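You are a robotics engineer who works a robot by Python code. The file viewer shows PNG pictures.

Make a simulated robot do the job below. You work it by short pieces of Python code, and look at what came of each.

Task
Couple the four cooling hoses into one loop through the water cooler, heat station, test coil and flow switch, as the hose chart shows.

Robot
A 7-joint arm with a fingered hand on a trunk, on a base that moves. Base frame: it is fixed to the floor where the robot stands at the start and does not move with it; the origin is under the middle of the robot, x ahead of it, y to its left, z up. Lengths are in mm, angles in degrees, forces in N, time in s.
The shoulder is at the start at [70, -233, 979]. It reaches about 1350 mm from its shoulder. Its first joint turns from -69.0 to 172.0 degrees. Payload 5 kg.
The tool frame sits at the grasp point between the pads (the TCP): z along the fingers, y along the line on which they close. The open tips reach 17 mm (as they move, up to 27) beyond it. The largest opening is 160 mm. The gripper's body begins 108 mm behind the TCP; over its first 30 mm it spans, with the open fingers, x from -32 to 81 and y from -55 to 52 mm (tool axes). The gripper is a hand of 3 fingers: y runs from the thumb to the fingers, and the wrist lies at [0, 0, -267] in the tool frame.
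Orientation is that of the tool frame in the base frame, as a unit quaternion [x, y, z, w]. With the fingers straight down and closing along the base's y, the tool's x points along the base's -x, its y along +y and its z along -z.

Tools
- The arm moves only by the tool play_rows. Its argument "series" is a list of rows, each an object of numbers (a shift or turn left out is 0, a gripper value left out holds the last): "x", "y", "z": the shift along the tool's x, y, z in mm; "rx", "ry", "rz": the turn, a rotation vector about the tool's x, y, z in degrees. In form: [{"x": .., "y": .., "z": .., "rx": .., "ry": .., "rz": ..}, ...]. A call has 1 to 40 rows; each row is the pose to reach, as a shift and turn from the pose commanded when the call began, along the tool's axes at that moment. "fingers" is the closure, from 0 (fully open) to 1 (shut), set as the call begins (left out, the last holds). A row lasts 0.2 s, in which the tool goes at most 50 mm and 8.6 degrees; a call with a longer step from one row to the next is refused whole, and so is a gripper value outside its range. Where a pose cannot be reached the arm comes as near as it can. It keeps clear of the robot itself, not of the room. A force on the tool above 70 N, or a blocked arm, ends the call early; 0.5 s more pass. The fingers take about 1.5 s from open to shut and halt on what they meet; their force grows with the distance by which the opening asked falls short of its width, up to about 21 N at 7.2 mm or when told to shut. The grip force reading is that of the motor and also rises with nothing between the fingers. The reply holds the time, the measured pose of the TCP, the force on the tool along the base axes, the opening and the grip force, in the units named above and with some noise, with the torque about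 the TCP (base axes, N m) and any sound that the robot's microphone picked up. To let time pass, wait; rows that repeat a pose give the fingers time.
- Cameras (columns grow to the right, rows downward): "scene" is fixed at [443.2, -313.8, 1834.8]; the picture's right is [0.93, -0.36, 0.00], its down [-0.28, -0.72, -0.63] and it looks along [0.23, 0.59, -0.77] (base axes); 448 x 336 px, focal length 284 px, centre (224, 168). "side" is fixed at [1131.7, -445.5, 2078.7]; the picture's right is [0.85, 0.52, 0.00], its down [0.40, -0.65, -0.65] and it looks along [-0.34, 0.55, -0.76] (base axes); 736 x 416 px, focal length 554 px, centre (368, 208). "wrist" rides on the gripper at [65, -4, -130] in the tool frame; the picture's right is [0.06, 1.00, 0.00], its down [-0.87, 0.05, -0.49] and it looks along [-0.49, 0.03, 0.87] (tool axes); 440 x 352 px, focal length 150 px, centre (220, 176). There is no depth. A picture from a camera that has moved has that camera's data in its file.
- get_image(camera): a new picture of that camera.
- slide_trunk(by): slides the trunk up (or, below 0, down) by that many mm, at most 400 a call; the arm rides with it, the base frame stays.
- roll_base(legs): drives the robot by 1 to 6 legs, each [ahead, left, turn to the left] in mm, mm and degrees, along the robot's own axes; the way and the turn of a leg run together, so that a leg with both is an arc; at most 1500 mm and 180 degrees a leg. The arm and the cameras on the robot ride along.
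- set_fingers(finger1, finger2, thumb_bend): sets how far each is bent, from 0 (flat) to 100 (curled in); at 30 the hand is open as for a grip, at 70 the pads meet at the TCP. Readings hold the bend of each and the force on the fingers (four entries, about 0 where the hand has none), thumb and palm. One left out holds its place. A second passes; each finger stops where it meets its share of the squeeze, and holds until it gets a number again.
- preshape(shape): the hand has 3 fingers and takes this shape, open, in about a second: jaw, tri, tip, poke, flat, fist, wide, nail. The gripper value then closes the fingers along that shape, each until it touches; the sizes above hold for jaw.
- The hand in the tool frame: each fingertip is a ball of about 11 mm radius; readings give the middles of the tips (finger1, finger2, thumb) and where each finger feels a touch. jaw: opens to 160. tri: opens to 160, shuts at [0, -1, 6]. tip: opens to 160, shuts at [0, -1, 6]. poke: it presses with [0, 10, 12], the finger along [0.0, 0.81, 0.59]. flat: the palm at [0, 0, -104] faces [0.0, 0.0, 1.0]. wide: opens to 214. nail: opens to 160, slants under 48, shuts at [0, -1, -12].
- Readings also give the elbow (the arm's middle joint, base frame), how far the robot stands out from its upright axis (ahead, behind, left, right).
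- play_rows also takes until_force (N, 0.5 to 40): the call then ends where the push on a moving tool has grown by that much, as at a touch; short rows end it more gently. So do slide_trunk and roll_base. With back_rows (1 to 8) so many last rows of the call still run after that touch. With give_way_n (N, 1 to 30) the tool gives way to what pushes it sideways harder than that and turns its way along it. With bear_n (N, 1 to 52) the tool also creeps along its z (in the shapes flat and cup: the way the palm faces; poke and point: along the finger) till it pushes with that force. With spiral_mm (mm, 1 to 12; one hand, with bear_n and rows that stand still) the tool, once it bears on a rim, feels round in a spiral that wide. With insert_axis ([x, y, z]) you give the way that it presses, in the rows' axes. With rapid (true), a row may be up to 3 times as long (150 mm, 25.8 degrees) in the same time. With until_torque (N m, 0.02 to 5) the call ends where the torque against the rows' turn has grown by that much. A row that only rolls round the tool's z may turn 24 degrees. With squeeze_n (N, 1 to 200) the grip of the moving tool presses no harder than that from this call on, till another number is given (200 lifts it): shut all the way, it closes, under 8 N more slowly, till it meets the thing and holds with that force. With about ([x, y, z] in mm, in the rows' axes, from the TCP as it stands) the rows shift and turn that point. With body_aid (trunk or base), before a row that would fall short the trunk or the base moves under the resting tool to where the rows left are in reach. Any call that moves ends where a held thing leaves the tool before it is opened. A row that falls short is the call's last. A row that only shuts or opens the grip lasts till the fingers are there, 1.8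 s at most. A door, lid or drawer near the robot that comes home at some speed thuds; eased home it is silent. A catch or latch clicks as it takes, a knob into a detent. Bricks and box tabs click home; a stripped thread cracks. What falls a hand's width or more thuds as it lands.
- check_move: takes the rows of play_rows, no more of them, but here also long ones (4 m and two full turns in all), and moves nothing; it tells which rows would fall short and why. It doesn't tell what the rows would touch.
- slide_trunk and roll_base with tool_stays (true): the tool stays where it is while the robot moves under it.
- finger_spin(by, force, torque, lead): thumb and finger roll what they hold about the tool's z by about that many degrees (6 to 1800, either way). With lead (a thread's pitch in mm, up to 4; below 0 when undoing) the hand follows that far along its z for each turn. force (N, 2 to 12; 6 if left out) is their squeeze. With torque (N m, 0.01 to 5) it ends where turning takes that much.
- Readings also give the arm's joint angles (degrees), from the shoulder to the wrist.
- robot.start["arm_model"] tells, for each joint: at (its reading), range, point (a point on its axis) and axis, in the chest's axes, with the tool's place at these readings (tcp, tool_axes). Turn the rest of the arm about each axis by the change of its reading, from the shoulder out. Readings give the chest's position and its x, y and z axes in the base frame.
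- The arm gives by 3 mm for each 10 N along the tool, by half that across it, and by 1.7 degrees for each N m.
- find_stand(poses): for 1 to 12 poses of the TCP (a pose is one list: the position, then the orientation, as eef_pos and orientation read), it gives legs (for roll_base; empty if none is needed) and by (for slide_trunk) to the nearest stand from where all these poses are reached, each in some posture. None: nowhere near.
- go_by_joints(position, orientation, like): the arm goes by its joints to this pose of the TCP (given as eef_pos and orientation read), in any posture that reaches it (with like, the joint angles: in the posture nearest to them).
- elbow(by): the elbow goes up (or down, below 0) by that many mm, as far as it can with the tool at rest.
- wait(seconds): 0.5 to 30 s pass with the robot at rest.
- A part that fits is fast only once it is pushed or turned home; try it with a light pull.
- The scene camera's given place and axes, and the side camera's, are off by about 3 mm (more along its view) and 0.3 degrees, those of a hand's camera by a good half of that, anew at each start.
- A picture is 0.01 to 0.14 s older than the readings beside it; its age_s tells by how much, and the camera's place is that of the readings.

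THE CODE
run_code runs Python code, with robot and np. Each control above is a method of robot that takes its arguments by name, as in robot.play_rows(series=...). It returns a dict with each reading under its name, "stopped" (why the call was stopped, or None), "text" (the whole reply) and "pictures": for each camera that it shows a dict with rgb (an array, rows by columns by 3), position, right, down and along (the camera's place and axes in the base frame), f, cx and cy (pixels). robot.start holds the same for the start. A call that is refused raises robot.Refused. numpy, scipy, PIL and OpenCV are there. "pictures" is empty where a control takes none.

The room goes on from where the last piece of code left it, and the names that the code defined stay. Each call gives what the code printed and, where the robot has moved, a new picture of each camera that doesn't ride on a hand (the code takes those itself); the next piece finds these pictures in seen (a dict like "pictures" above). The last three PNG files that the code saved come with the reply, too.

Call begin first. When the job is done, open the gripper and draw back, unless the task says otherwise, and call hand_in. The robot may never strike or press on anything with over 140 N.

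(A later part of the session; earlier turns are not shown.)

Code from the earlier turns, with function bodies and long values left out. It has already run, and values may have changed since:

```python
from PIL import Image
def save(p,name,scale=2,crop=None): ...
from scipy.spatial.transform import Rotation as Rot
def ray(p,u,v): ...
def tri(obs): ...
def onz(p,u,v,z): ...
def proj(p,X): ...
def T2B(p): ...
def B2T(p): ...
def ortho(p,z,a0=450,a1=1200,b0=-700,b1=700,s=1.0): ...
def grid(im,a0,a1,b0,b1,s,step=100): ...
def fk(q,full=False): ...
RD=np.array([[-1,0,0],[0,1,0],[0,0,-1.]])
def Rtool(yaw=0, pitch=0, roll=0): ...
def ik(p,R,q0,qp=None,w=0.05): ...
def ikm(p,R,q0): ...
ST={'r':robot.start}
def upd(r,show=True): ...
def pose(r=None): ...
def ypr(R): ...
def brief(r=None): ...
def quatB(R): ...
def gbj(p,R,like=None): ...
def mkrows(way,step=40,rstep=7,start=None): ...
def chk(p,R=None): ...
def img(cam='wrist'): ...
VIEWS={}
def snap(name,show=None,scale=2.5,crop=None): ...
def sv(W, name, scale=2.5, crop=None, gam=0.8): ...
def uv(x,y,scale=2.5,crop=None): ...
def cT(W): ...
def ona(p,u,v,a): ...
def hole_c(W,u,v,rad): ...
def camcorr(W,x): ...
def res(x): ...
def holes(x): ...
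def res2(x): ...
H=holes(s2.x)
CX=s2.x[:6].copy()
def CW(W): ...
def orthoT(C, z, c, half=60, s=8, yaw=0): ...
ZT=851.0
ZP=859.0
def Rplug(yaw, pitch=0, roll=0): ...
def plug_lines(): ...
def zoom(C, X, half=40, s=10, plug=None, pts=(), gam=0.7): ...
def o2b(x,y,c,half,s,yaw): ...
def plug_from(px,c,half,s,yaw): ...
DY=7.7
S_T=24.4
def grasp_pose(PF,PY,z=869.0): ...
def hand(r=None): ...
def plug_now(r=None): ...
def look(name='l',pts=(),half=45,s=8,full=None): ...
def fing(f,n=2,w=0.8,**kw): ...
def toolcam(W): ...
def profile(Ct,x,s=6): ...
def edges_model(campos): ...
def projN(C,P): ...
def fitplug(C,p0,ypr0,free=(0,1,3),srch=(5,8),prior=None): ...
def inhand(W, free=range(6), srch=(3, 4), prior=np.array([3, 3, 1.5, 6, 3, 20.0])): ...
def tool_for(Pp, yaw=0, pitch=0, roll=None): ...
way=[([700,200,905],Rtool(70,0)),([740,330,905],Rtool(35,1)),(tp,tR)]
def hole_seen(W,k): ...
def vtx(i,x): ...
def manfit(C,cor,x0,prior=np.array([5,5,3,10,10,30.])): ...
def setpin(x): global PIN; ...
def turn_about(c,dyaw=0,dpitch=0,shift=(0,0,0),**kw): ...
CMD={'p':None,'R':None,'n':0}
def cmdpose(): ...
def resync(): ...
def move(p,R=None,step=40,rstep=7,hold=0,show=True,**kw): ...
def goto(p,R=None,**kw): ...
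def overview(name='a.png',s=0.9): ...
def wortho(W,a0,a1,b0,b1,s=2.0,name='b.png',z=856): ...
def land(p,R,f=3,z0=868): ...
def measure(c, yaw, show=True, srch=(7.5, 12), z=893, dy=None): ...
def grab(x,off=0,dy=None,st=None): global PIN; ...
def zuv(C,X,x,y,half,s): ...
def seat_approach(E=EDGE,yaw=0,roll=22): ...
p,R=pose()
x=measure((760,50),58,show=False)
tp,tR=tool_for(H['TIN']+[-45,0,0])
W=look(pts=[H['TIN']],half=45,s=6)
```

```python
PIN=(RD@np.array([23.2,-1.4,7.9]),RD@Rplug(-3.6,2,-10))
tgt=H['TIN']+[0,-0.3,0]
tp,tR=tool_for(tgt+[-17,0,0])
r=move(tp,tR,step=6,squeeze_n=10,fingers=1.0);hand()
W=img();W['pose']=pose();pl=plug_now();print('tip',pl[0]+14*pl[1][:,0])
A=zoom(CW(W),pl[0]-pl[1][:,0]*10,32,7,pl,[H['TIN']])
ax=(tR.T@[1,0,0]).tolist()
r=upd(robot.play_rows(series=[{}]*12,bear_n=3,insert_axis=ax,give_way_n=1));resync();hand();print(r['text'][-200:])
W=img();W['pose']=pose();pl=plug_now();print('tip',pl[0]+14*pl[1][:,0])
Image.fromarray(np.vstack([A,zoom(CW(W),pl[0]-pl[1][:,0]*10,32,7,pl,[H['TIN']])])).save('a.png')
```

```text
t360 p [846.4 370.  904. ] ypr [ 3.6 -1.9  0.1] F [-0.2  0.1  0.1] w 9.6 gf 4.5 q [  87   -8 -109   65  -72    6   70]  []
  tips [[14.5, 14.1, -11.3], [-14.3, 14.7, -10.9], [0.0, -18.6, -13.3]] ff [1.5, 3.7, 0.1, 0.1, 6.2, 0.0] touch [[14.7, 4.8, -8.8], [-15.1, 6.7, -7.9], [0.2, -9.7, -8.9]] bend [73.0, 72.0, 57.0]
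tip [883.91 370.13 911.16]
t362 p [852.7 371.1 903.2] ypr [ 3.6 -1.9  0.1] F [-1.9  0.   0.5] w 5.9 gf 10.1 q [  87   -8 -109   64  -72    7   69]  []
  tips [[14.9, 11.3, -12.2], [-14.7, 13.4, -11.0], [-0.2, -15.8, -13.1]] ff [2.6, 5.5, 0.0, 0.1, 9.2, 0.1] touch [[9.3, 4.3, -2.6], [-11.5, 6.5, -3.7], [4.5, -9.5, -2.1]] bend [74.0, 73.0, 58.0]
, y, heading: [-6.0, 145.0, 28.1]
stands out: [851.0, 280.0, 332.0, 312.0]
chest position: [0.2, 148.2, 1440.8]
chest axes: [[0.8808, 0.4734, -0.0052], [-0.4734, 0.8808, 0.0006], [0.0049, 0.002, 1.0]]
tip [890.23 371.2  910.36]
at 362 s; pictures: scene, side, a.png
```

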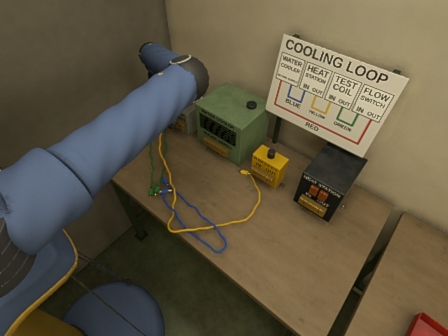

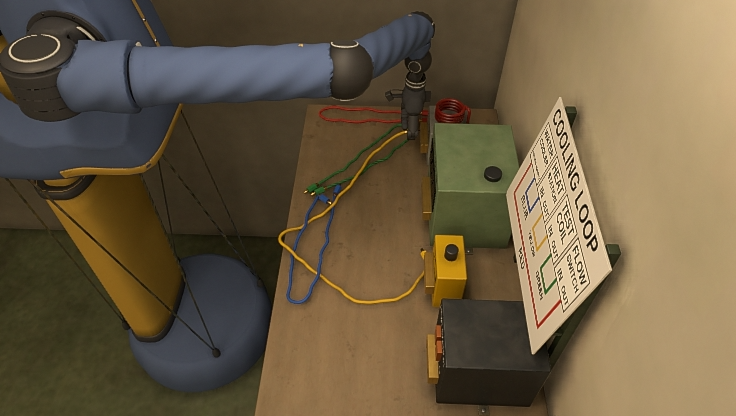

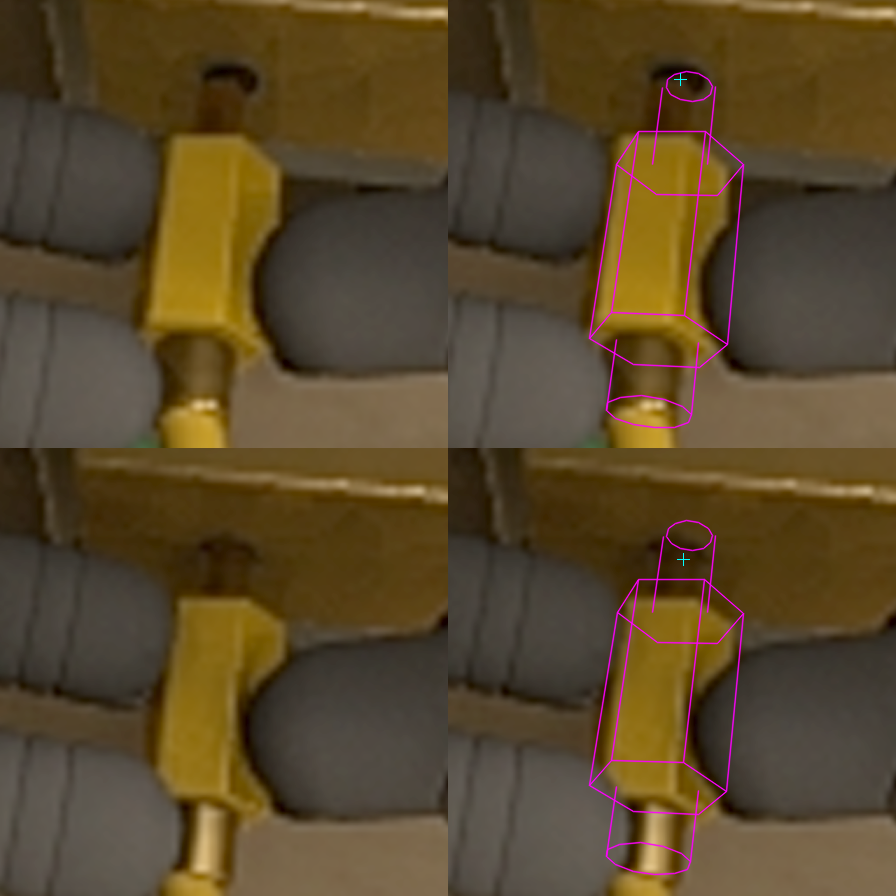

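```python
# the tool pose that belongs to a picture follows from its camera pose
_d=[]
for n in ('c1','c2','c3','t1','t2','f1','h1','h2','b0','b1'):
    w=VIEWS[n];C=cT(w);p,R=w['pose'];_d.append(np.r_[R.T@(C['position']-p),R.T@C['right'],R.T@C['down'],R.T@C['along']])
_d=np.array(_d);print(_d.std(0));_m=np.median(_d,0);CAMP=_m[:3];CAMR=Rot.from_matrix(_m[3:].reshape(3,3).T).as_matrix()
def shot(name='l'):
    W=img();C=cT(W);R=Rot.from_matrix(np.array([C['right'],C['down'],C['along']]).T).as_matrix()@CAMR.T
    W['pose']=(C['position']-R@CAMP,R);VIEWS[name]=W;return W
def plug_in(W): p,R=W['pose'];return p+R@PIN[0],R@PIN[1]
def zim(W,pts=(),half=32,s=7,both=True):
    pl=plug_in(W);return zoom(CW(W),pl[0]-pl[1][:,0]*10,half,s,pl if both else None,pts if both else ())
r=fing(0.935,n=2,w=0.5);brief();hand()
W=shot();Image.fromarray(zim(W,[H['TIN']])).save('a.png')
```

```text
[0.89 0.81 0.5  0.   0.   0.   0.   0.   0.   0.   0.   0.  ]
t364 p [853.3 371.3 903.2] ypr [ 3.5 -1.9  0.1] F [-0.5  0.3 -0.7] w 10.9 gf 0.1 q [  87   -8 -109   64  -72    7   69]  []
  tips [[15.2, 15.0, -11.7], [-14.9, 15.4, -10.6], [0.0, -16.9, -12.5]] ff [0.0, 0.0, 0.0, 0.0, 0.0, 0.0] touch None bend [72.0, 72.0, 58.0]
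at 364 s; pictures: scene, side, a.png
```

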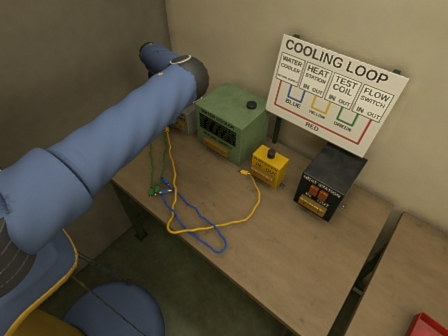

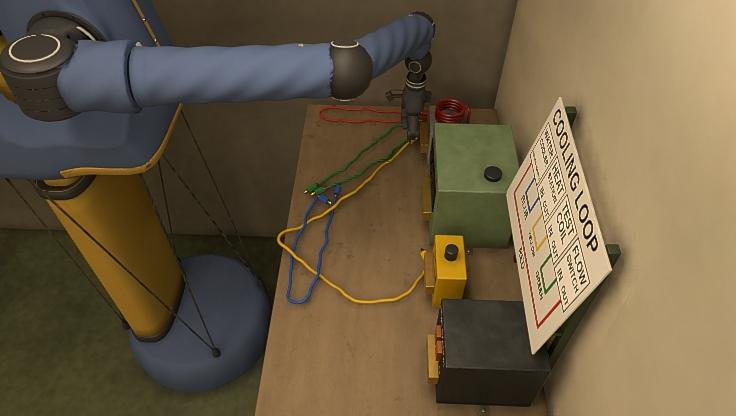

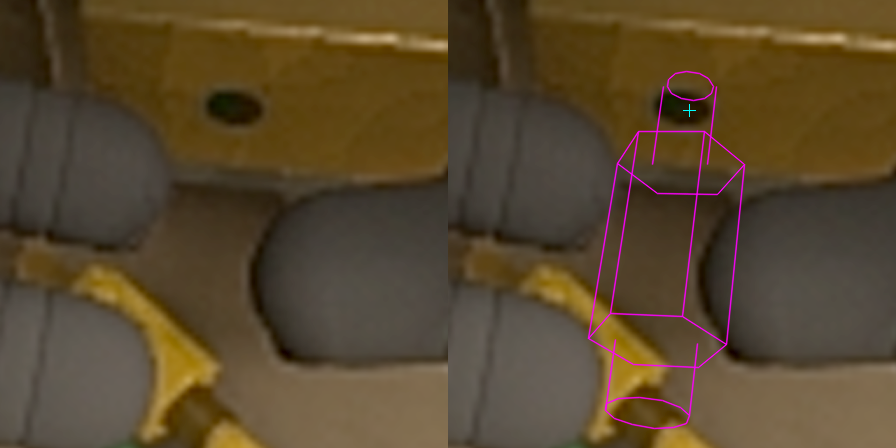

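```python
resync()
r=move([800,370,950],Rtool(20,0),step=20)
r=move([680,150,1060],Rtool(0,0))
r=fing(0.0)
W=shot('o');wortho(W,480,940,-250,500,1.4)
overview()
```

```text
t365 p [801.7 369.6 952.6] ypr [19.6  0.  -0.3] F [-0.8  0.2 -0.3] w 10.9 gf 0.0 q [  93   -6 -111   78  -70    7   64]  []
t367 p [ 681.6  151.7 1058.8] ypr [0.2 0.  0.1] F [0.4 0.1 0.3] w 10.9 gf 0.1 q [ 106   17 -112  117  -68    6   97]  []
at 370 s; pictures: scene, side, b.png, a.png
```

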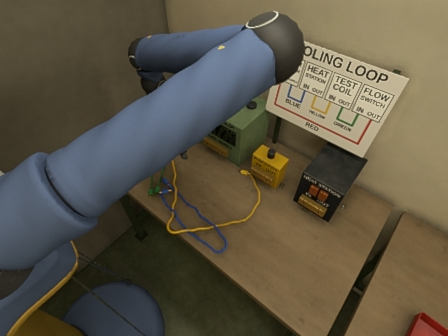

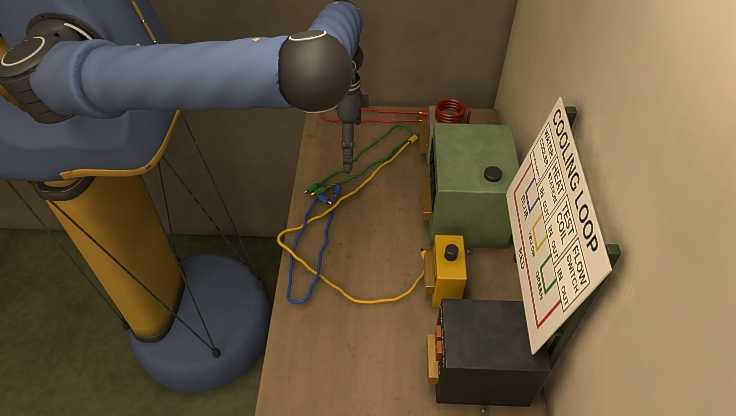

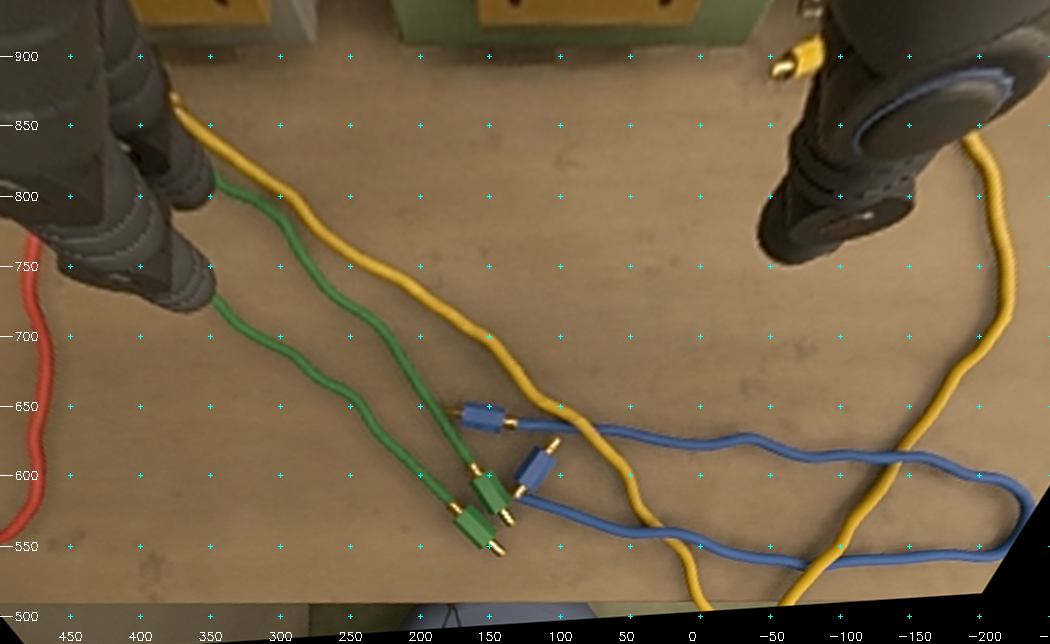

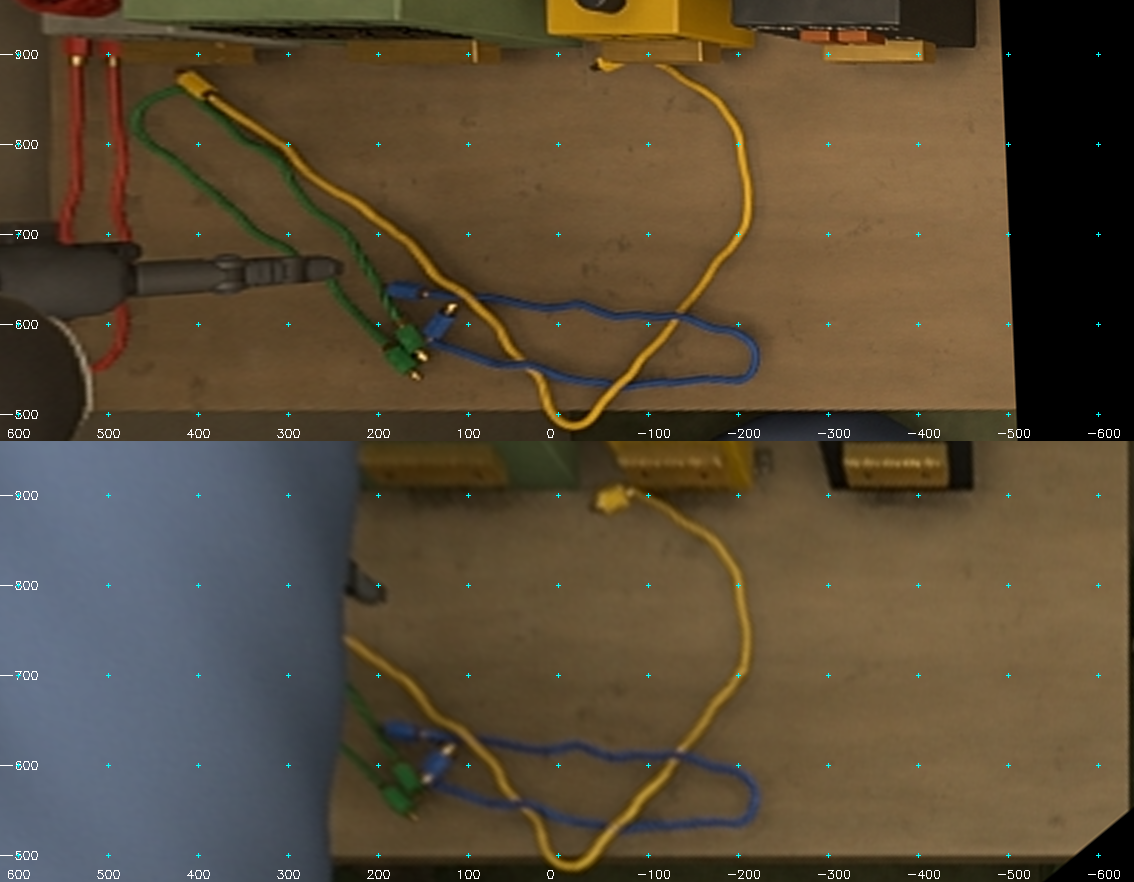

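```python
def pinch(c,yaw,w=0.8):
    fing(w,w=0.3)
    move([c[0],c[1],930],Rtool(yaw,0),show=False)
    land([c[0],c[1],0],Rtool(yaw,0,0.5),z0=866)
    r=upd(robot.play_rows(series=[{}]*6,fingers=1.0,squeeze_n=6,bear_n=3));resync()
    p,R=pose();move(p+[0,0,4],R,step=2,show=False)
def release(up=100):
    fing(0.8,w=0.5);p,R=cmdpose();move(p+[0,0,up],R,step=20)
fing(0.8,w=0.3)
r=move([760,-217,1000],Rtool(0,0))
pinch((760,-218),5)
r=move([700,-470,854],Rtool(25,0,0),step=10,rstep=2)
release()
r=move([700,-300,1000],Rtool(40,0,0))
way=[([600,-450,900],Rtool(-30,0)),([518,-500,870],Rtool(-93,0,0)),([518,-500,848],Rtool(-93,0,12))]
print(robot.check_move(series=mkrows(way,100,20))['text'])
W=shot('o');wortho(W,480,940,-620,100,1.4)
overview()
```

```text
Traceback (most recent call last):
  File "code58", line 10, in <module>
    fing(0.8,w=0.3)
    ~~~~^^^^^^^^^^^
  File "code22", line 7, in fing
    if w: r=upd(robot.wait(seconds=w),False)
                ~~~~~~~~~~^^^^^^^^^^^
Refused: 0.3 is not a number from 0.5 to 30
at 373 s; pictures: scene, side
```

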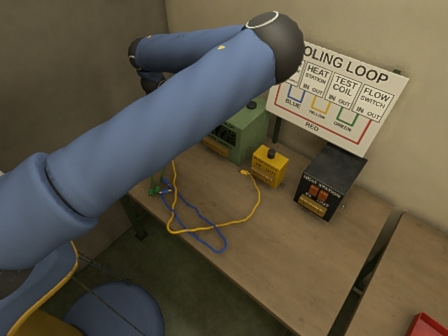

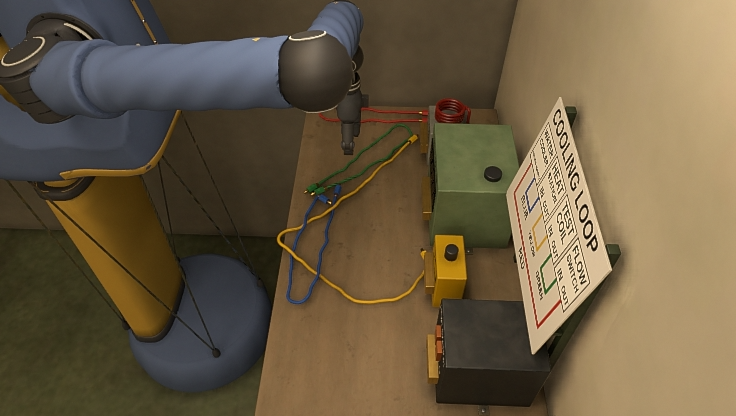

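```python
def pinch(c,yaw,w=0.8):
    if abs(ST['r']['gripper_width']-32)>4: fing(w,w=0.5)
    move([c[0],c[1],930],Rtool(yaw,0),show=False)
    land([c[0],c[1],0],Rtool(yaw,0,0.5),z0=866)
    r=upd(robot.play_rows(series=[{}]*6,fingers=1.0,squeeze_n=6,bear_n=3));resync()
    p,R=pose();move(p+[0,0,4],R,step=2,show=False)
r=move([760,-217,1000],Rtool(0,0))
pinch((760,-218),5)
r=move([700,-470,854],Rtool(25,0,0),step=10,rstep=2)
release()
r=move([700,-300,1000],Rtool(40,0,0))
way=[([600,-450,900],Rtool(-30,0)),([518,-500,870],Rtool(-93,0,0)),([518,-500,848],Rtool(-93,0,12))]
print(robot.check_move(series=mkrows(way,100,20))['text'])
W=shot('o');wortho(W,480,940,-620,100,1.2)
overview()
```

```text
t375 p [ 762.7 -218.2 1001. ] ypr [ 0.2 -0.1  0.1] F [ 1.1 -0.  -0.1] w 33.1 gf 0.1 q [ 108   49 -126  110  -65    4   58]  []
t378 p [ 760.3 -217.9  863.8] ypr [ 5.1 -0.5  0.6] F [0.1 0.  0.1] w 33.1 gf 0.1 q [  92   48 -121  104  -61   -5   48]  []
t382 p [ 762.4 -219.3  848.7] ypr [ 5.  -0.3  0.6] F [0.1 0.  1.4] w 32.4 gf 0.0 q [  91   48 -121  102  -60   -5   47] STOP:stopped in row 13: the force on the tool changed by as much as was asked; the commanded pose now lies on the row's line, as far along as the tool got []
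  tips [[15.4, 25.6, -11.7], [-15.4, 27.1, -11.8], [-0.1, -28.4, -13.1]] ff [0.0, 0.6, 0.0, 0.0, 0.7, 0.0] touch [None, [-20.7, 20.0, -0.9], [-0.4, -28.1, -1.2]] bend [67.0, 67.0, 53.0]
t384 p [ 761.1 -219.7  849.4] ypr [ 5.  -0.3  0.7] F [-0.6  1.   3. ] w 1.0 gf 5.9 q [  91   48 -121  102  -60   -5   47]  []
t390 p [ 700.3 -470.3  854.8] ypr [24.8  0.3  0.1] F [-0.3  0.1 -1.4] w 0.6 gf 6.2 q [  91   69 -120   98  -60   -4    2]  []
t393 p [ 698.3 -468.8  953.8] ypr [25.   0.6  0.1] F [-0.9  0.3  0. ] w 32.1 gf 0.0 q [  96   72 -115  103  -70   -2    4]  []
t395 p [ 702.7 -302.5  998. ] ypr [40.1 -0.  -0.4] F [-0.1 -0.5 -0.6] w 32.1 gf 0.0 q [  96   62 -111  114  -75   -5   10]  []
every row is in reach
fingertips at the last pose, as now bent (base frame): [[706.0, -161.0, 866.0], [719.0, -188.0, 867.0], [664.0, -198.0, 857.0]]
at 395 s; pictures: scene, side, b.png, a.png
```

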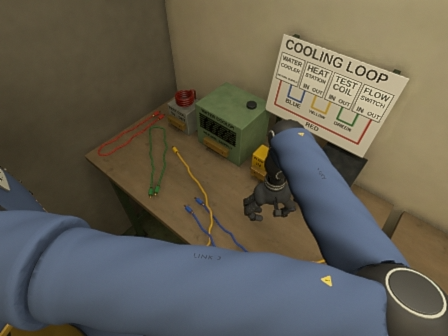

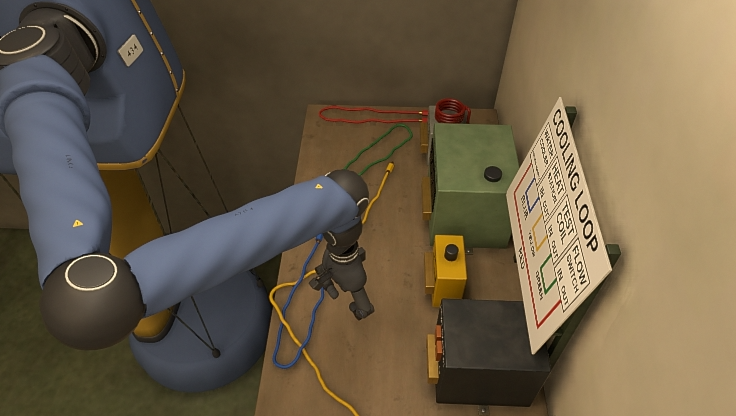

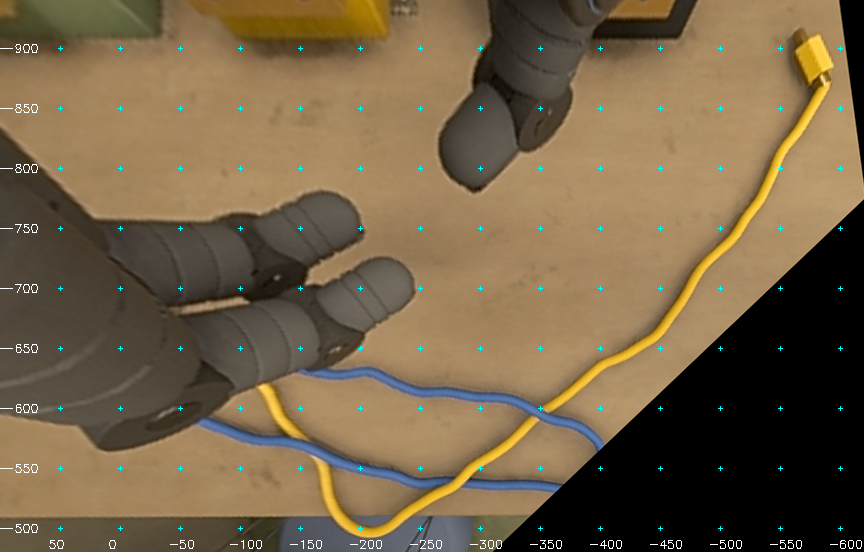

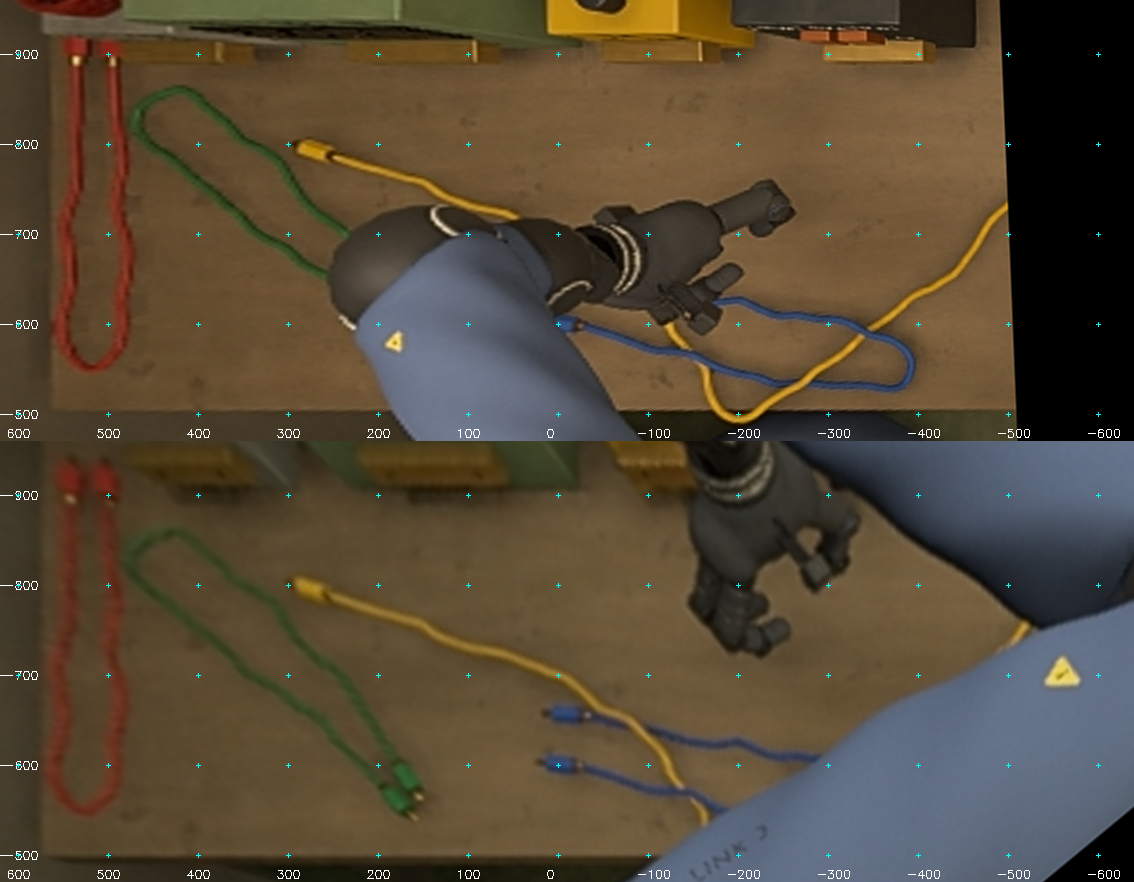

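```python
def toolcam(W):
    # the camera's fixed place in the tool frame, with my calibration
    R2=CAMR@Rot.from_rotvec(np.radians(CX[3:6])).as_matrix()
    return {**W,'position':CAMP+CAMR@CX[:3],'right':R2[:,0],'down':R2[:,1],'along':R2[:,2]}
def CW(W):
    # camera in the bench frame, from the tool pose kept with the picture
    Ct=toolcam(W);p,R=W['pose']
    return {**Ct,'position':p+R@Ct['position'],'right':R@Ct['right'],'down':R@Ct['down'],'along':R@Ct['along']}
def shot(name='l',wait=True):
    if wait: upd(robot.wait(seconds=0.5),False)
    W=img();C=cT(W);R=Rot.from_matrix(np.array([C['right'],C['down'],C['along']]).T).as_matrix()@CAMR.T
    p=C['position']-R@CAMP;pm,Rm=pose();W['raw']=(p,pm)
    ps=[p,pm]
    if CMD['p'] is not None and np.linalg.norm(ST['r']['ft_force'])<3.5 and CMD['n']>1: ps+=[CMD['p']]
    W['pose']=(np.mean(ps,0),Rot.from_matrix([R,Rm]).mean().as_matrix());VIEWS[name]=W;return W
def snap(name,show=None,scale=2.5,crop=None):
    W=shot(name)
    if show: sv(W,show,scale,crop)
    return W
def look(name='l',pts=(),half=32,s=7,full=None):
    W=shot(name);brief();hand();Image.fromarray(zim(W,pts,half,s)).save('a.png');return W
print(CAMP,CAMP+CAMR@CX[:3])
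def grab(x,off=0,dy=None,st=None,sq=8):
    global PIN
    dy=DY if dy is None else dy;st=S_T if st is None else st
    f=Rplug(x[3])[:,0];R=Rtool(x[3]+dy,0,0.5);p=x[:3]-f*st+R[:,1]*(1.5+off)
    r=land(p,R,z0=872)
    if pose()[0][2]>852.5: print('landed high');return False
    r=upd(robot.play_rows(series=[{}]*6,fingers=1.0,squeeze_n=5,bear_n=3));resync()
    p,R=pose();r=move(p+[0,0,16],R,step=4,squeeze_n=sq)
    if r['stopped']: return False
    PIN=(RD@np.array([st,-3.5,10.]),RD@Rplug(-dy,-1,0))
    W=shot();hand();PIN=inhand(W);Image.fromarray(zim(W,half=30,s=6)).save('a.png');return True
r=move([850,-540,960],Rtool(30,0))
x=measure((890,-576),22)
```

```text
[  64.27   -3.41 -131.23] [  64.57   -1.19 -131.13]
t397 p [ 849.4 -535.1  959.4] ypr [30.1 -0.2  0.3] F [-0.  -0.2  0.2] w 32.1 gf 0.1 q [  95   59 -115   75  -71    7  -14]  []
t400 p [ 910.6 -568.1  893.8] ypr [29.7 -0.1 -0.1] F [-0.2 -0.3  0.8] w 32.1 gf 0.0 q [  88   51 -115   57  -66   12  -21]  []
plug [ 899.34 -568.35  859.     24.94    0.      0.  ] score 9.2
at 400 s; pictures: scene, side, b.png
```

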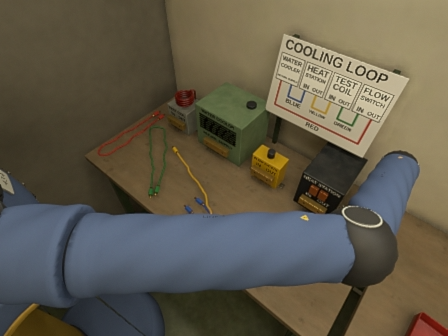

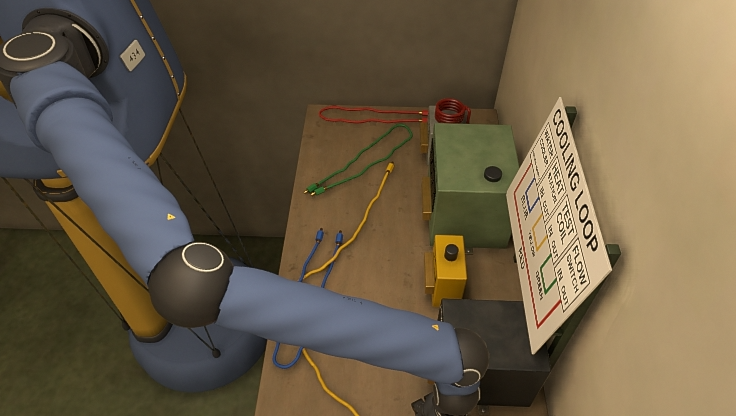

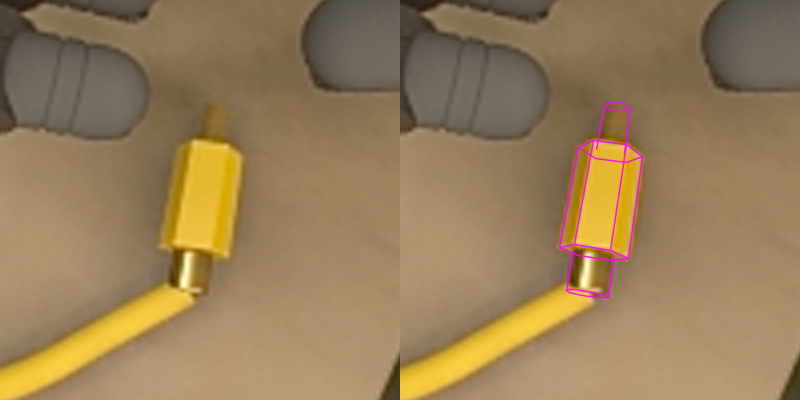

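```python
if grab(x,st=23):
    r=move([720,-570,885],Rtool(-25,0),step=15,rstep=5)
    r=move([560,-570,885],Rtool(-93,0),step=15,rstep=5);hand()
    W=shot();PIN=inhand(W);wortho(W,480,680,-680,-440,3.5,'b.png',851)
```

```text
t402 p [ 877.1 -576.7  873.6] ypr [32.6  0.   0.5] F [-0.4  0.3 -0.7] w 32.1 gf 0.0 q [  87   54 -115   61  -64   12  -23]  []
t406 p [ 877.3 -576.9  847.8] ypr [32.6  0.   0.5] F [-0.1  0.3  0.9] w 32.5 gf 0.0 q [  86   53 -117   60  -62   13  -23] STOP:stopped in row 19: the force on the tool changed by as much as was asked; the commanded pose now lies on the row's line, as far along as the tool got []
  tips [[14.5, 26.1, -11.5], [-15.4, 26.8, -12.2], [0.4, -27.5, -13.7]] ff [0.7, 0.0, 0.1, 0.0, 0.2, 0.0] touch [[15.2, 20.2, -1.5], None, None] bend [67.0, 67.0, 52.0]
t408 p [ 877.4 -577.4  847.9] ypr [32.6 -0.   0.4] F [ 0.6 -0.1  3.7] w 12.8 gf 5.1 q [  86   53 -117   59  -62   13  -23]  []
t410 p [ 876.  -577.7  863.8] ypr [32.4 -0.1  0.6] F [ 0.2  0.5 -0.3] w 11.2 gf 7.9 q [  87   53 -117   60  -63   12  -23]  []
  tips [[14.8, 13.0, -11.4], [-14.2, 16.1, -11.3], [-0.4, -20.7, -13.0]] ff [3.7, 3.6, 0.0, 0.0, 7.0, 0.0] touch [[12.8, 4.8, -9.5], [-14.6, 7.7, -8.8], [1.3, -11.9, -9.0]] bend [73.0, 72.0, 56.0]
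  in hand (fwd,left,up,yaw,pitch,roll) [16.98 -0.79  9.66  5.65 -0.49  3.15] score 9.3
t413 p [ 721.1 -570.8  884.7] ypr [-24.8   0.1   0.3] F [-0.1 -1.2 -1. ] w 11.1 gf 8.4 q [  84   72 -107   87  -67   -1   40]  []
t416 p [ 560.3 -569.6  883.3] ypr [-92.9   0.    0.2] F [ 0.1 -0.7 -0.6] w 11.1 gf 8.2 q [  77   87 -103  105  -65   -8  109]  []
  tips [[14.3, 12.4, -12.1], [-14.2, 16.1, -11.3], [-0.4, -20.7, -13.0]] ff [3.9, 3.7, 0.1, 0.0, 7.0, 0.0] touch [[13.9, 5.6, -9.3], [-15.0, 8.5, -9.0], [0.7, -12.0, -9.2]] bend [73.0, 72.0, 56.0]
  in hand (fwd,left,up,yaw,pitch,roll) [18.01 -0.32  7.75  5.95 -0.78  7.59] score 8.7
at 417 s; pictures: scene, side, a.png, b.png
```

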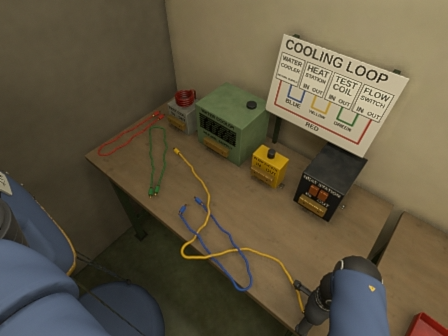

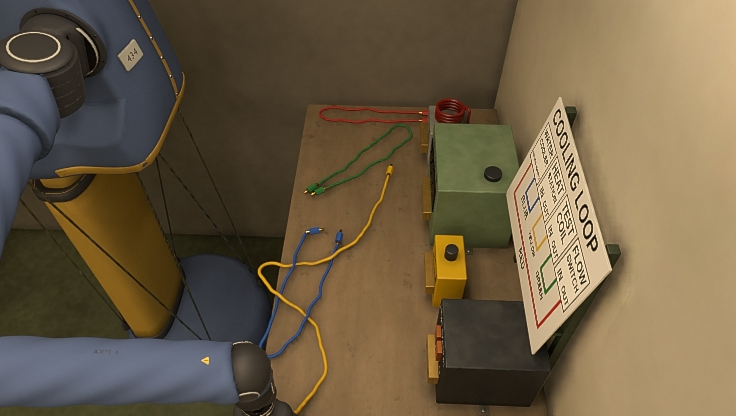

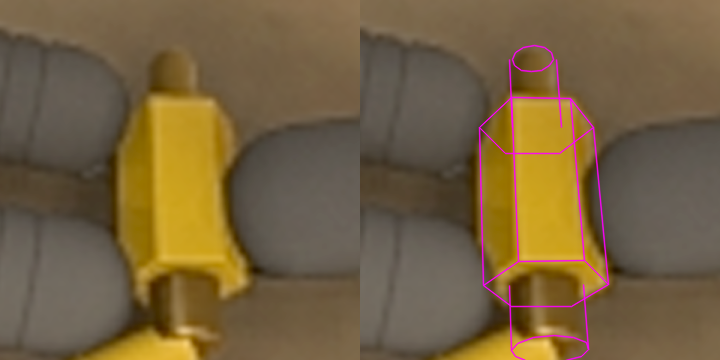

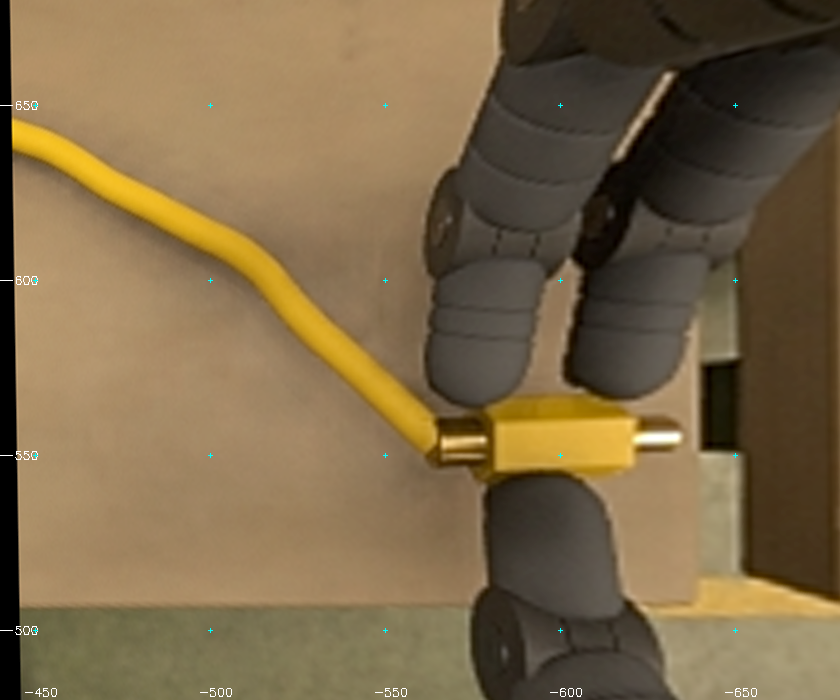

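```python
def lay_at_edge(b,ea,yaw=-108,e=9):
    f=Rplug(yaw)[:,0];front=np.array([ea+e,b,ZP])+f*21
    fw=RD@PIN[1][:,0];dy=np.degrees(np.arctan2(fw[1],fw[0]))
    R=Rtool(yaw-dy,0,0.5);p=front-R@PIN[0]
    goto([p[0],p[1],862],R,step=8,rstep=4)
    r=move([p[0],p[1],843],R,step=1.5,until_force=2);hand()
    fing(0.86,w=0.5)
    W=shot();x,sc=fitplug(CW(W),front,[yaw,0,0],srch=(5,8));print('plug',x,'score %.1f'%sc,'e21',(x[:3]-21*Rplug(x[3])[:,0])[0]-ea)
    Image.fromarray(zoom(CW(W),x[:3]-f*14,40,6,(x[:3],Rplug(*x[3:])),[np.array([ea,b+k,ZT]) for k in (-40,-20,20,40)])).save('a.png')
    return x
x=lay_at_edge(-585,507.7)
```

```text
t419 p [ 519.3 -589.1  863.5] ypr [-113.7   -0.1    0.4] F [ 1.  -0.1 -0.4] w 11.1 gf 7.5 q [  74   90 -103  106  -61   -8  127]  []
t422 p [ 517.1 -588.   851.6] ypr [-113.7   -0.1    0.4] F [-0.7 -0.4  0. ] w 11.0 gf 8.0 q [  72   90 -104  106  -59   -9  126] STOP:stopped in row 11: the force on the tool changed by as much as was asked; the commanded pose now lies on the row's line, as far along as the tool got []
  tips [[14.3, 12.4, -12.1], [-14.2, 16.1, -11.3], [-0.4, -20.7, -13.0]] ff [4.1, 3.6, 0.1, 0.0, 7.4, 0.1] touch [[13.4, 5.3, -8.8], [-15.6, 7.9, -9.5], [1.1, -12.0, -8.9]] bend [73.0, 72.0, 56.0]
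plug [ 510.27 -605.88  859.   -105.15    0.      0.  ] score 6.0 e21 8.056237678554737
at 424 s; pictures: scene, side, a.png
```

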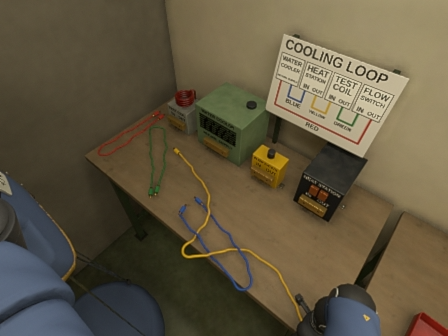

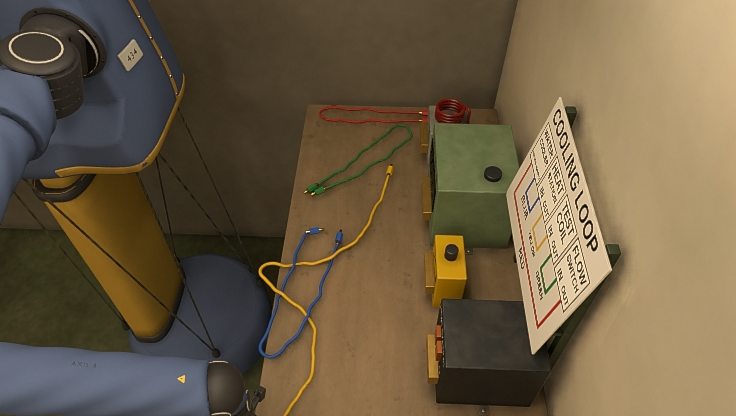

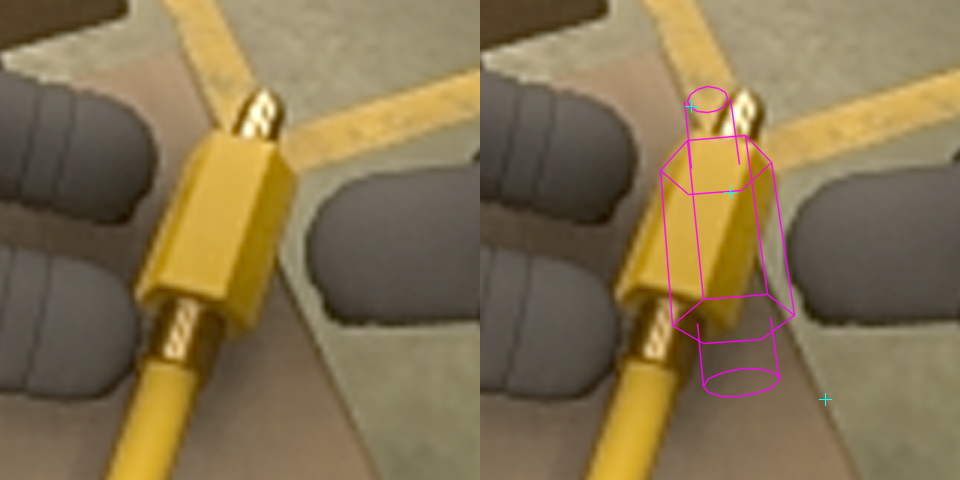

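```python
W=shot();brief();hand()
x,sc=fitplug(CW(W),np.array([505,-602,ZP]),[-128,0,0],srch=(6,8));print('plug',x,'score %.1f'%sc)
x6,sc=fitplug(CW(W),x[:3],x[3:],free=range(6),srch=(2.5,4),prior=np.array([3,3,1.5,6,5,20.]));print('plug6',x6,'score %.1f'%sc)
for s_ in (0,14,21,28): print(s_,(x[:3]-s_*Rplug(x[3])[:,0])[0]-507.7)
Image.fromarray(zoom(CW(W),x[:3]-Rplug(x[3])[:,0]*14,40,7,(x[:3],Rplug(*x[3:])),[np.array([507.7,-585+k,ZT]) for k in (-40,-20,20,40)])).save('a.png')
```

```text
t425 p [ 517.1 -588.   851.5] ypr [-113.7   -0.1    0.4] F [-0.5 -1.1 -0.6] w 21.9 gf 0.2 q [  72   90 -104  106  -59   -9  126]  []
  tips [[14.8, 21.3, -11.5], [-14.4, 22.3, -10.7], [-0.2, -24.1, -12.2]] ff [0.1, 0.0, 0.0, 0.1, 0.0, 0.0] touch None bend [70.0, 70.0, 55.0]
plug [ 509.01 -605.38  859.   -126.99    0.      0.  ] score 9.1
plug6 [ 509.02 -605.25  859.2  -126.83   -0.     -1.5 ] score 9.1
0 1.3111893222713888
14 9.733764550325475
21 13.945052164352603
28 18.156339778379618
at 425 s; pictures: scene, side, a.png
```

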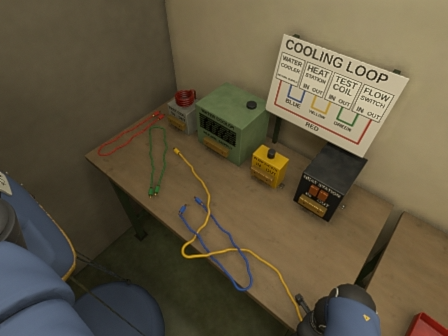

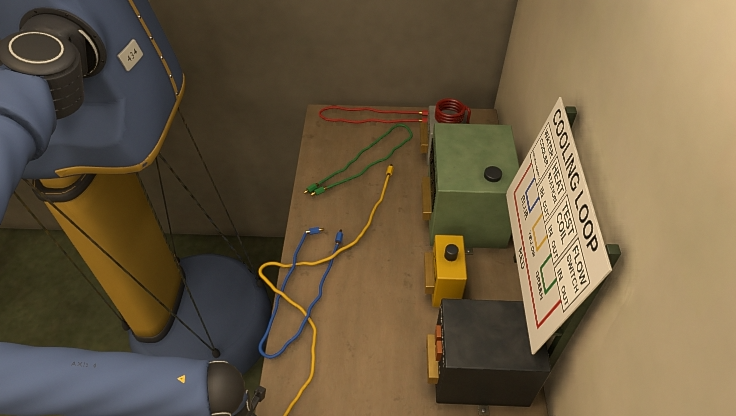

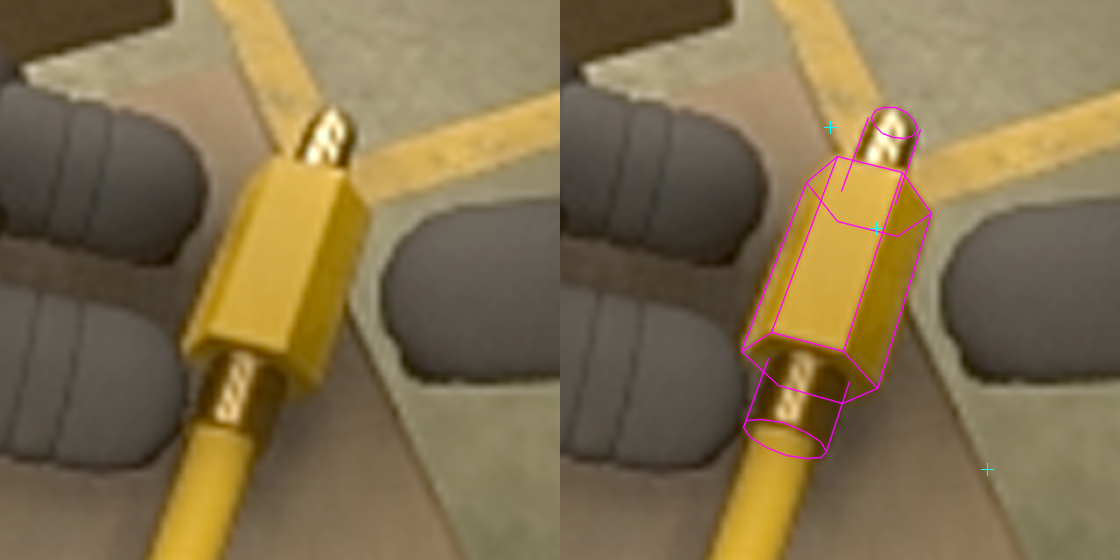

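```python
SEAT=(RD@np.array([23.0,-3.6,13.9]),RD@Rplug(-7,0,0))
def seat_pose(bf,ea,yaw=-106,e=6.3,roll=15):
    f=Rplug(yaw)[:,0];front=np.array([ea+e+21*f[0],bf,ZP])
    R=Rplug(yaw,0,roll)@SEAT[1].T
    return front-R@SEAT[0],R
sp,sR=seat_pose(-606.5,507.7);print(sp,ypr(sR))
r=move(sp+[0,0,2.5],sR,step=1.5,rstep=2.5,until_force=5);hand()
r=move(sp+[0,0,-4],sR,step=1,until_force=2);hand()
W=shot();x,sc=fitplug(CW(W),np.array([508.5,-606,ZP]),[-114,0,0],srch=(5,12));print('plug',x,'score %.1f'%sc,'e21',(x[:3]-21*Rplug(x[3])[:,0])[0]-507.7,'in tool',RD@W['pose'][1].T@(x[:3]-W['pose'][0]))
Image.fromarray(zoom(CW(W),x[:3]-Rplug(x[3])[:,0]*14,36,7,(x[:3],Rplug(*x[3:])))).save('a.png')
```

```text
[ 518.8  -585.33  845.77] [-98.76   1.87  14.89]
t427 p [ 518.  -586.8  846.4] ypr [-99.1   2.   15. ] F [ 0.1 -1.1  0. ] w 23.0 gf 0.0 q [  69   96 -106  113  -40  -19  108]  []
  tips [[15.6, 22.0, -12.3], [-14.4, 22.3, -10.7], [-0.2, -24.1, -12.2]] ff [0.2, 0.1, 0.0, 0.0, 0.2, 0.0] touch None bend [70.0, 70.0, 55.0]
t428 p [ 519.8 -586.9  845.5] ypr [-99.2   2.   15. ] F [0.1 0.6 0.6] w 22.6 gf 0.0 q [  68   96 -106  113  -40  -19  108] STOP:stopped in row 3: the force on the tool changed by as much as was asked; the commanded pose now lies on the row's line, as far along as the tool got []
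  tips [[14.7, 21.7, -11.3], [-14.4, 22.3, -10.7], [-0.2, -24.1, -12.2]] ff [1.0, 0.1, 0.1, 0.1, 0.2, 0.0] touch [[19.4, 14.0, -3.6], None, None] bend [70.0, 70.0, 55.0]
plug [ 504.41 -603.05  859.   -125.81    0.      0.  ] score 10.4 e21 8.998357819538512 in tool [19.88 -8.38 15.19]
at 429 s; pictures: scene, side, a.png
```

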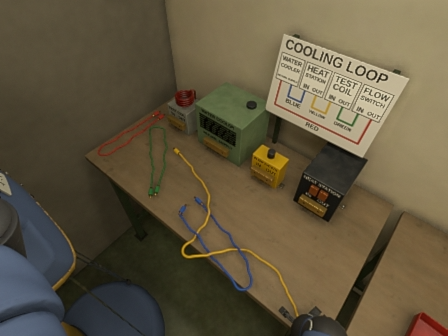

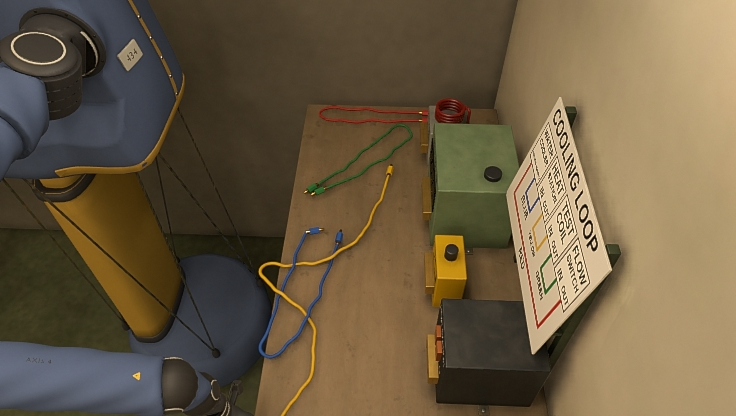

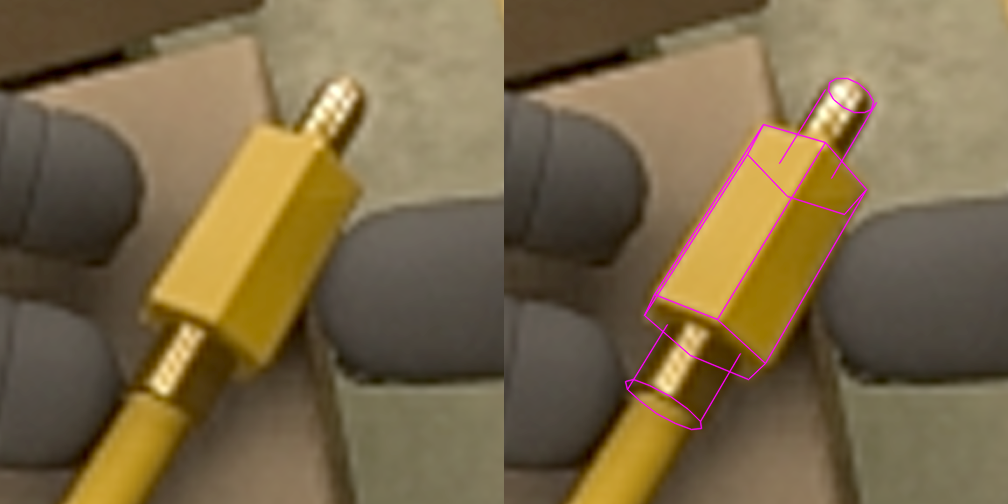

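```python
r=upd(robot.play_rows(series=[{}]*6,fingers=1.0,squeeze_n=6));hand()
p,R=pose();resync()
r=move(p+[3,0,14],R,step=3);hand()
r=move(p+[25,0,20],R,step=6,squeeze_n=12);hand()
PIN=(SEAT[0].copy(),RD@Rplug(-7,0,-18))
W=shot();PIN=inhand(W);hand();Image.fromarray(zim(W,half=30,s=7)).save('a.png')
```

```text
t430 p [ 518.  -585.7  846.2] ypr [-99.1   2.   15. ] F [-0.9  1.2  2.5] w 14.3 gf 6.3 q [  68   96 -106  113  -40  -19  108]  []
  tips [[15.1, 20.2, -11.8], [-15.3, 10.1, -12.0], [0.2, -21.3, -13.3]] ff [0.4, 4.7, 0.1, 0.0, 5.8, 0.1] touch [[13.1, 10.5, -12.2], [-9.9, 2.5, -7.8], [1.8, -12.0, -8.9]] bend [71.0, 74.0, 56.0]
t432 p [ 522.8 -585.9  859.2] ypr [-99.2   2.1  15.1] F [-0.5 -0.3  0.3] w 12.1 gf 6.0 q [  69   96 -105  113  -42  -19  108]  []
  tips [[14.4, 19.2, -12.6], [-14.9, 10.9, -11.0], [0.1, -20.3, -12.9]] ff [0.9, 3.6, 0.0, 0.0, 5.1, 0.0] touch [[14.1, 9.0, -13.4], [-11.8, 2.3, -10.8], [-2.2, -10.4, -13.9]] bend [71.0, 74.0, 57.0]
t433 p [ 542.5 -585.3  865.1] ypr [-99.2   2.   15. ] F [-0.3 -0.9 -0.3] w 10.4 gf 11.6 q [  70   95 -103  112  -44  -18  109]  []
  tips [[14.7, 17.8, -12.0], [-14.9, 10.9, -11.0], [-0.5, -18.7, -12.8]] ff [2.5, 6.8, 0.0, 0.1, 10.4, 0.0] touch [[13.7, 9.6, -11.3], [-12.1, 2.3, -10.9], [-3.3, -10.8, -12.7]] bend [71.0, 74.0, 57.0]
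  in hand (fwd,left,up,yaw,pitch,roll) [ 23.72  -6.32  14.16 -18.66   5.11 -24.12] score 9.7
  tips [[14.7, 17.8, -12.0], [-14.9, 10.9, -11.0], [-0.5, -18.7, -12.8]] ff [2.5, 6.9, 0.1, 0.0, 10.4, 0.0] touch [[14.0, 9.9, -11.8], [-12.0, 3.3, -11.5], [-3.1, -10.9, -13.1]] bend [71.0, 74.0, 57.0]
at 433 s; pictures: scene, side, a.png
```

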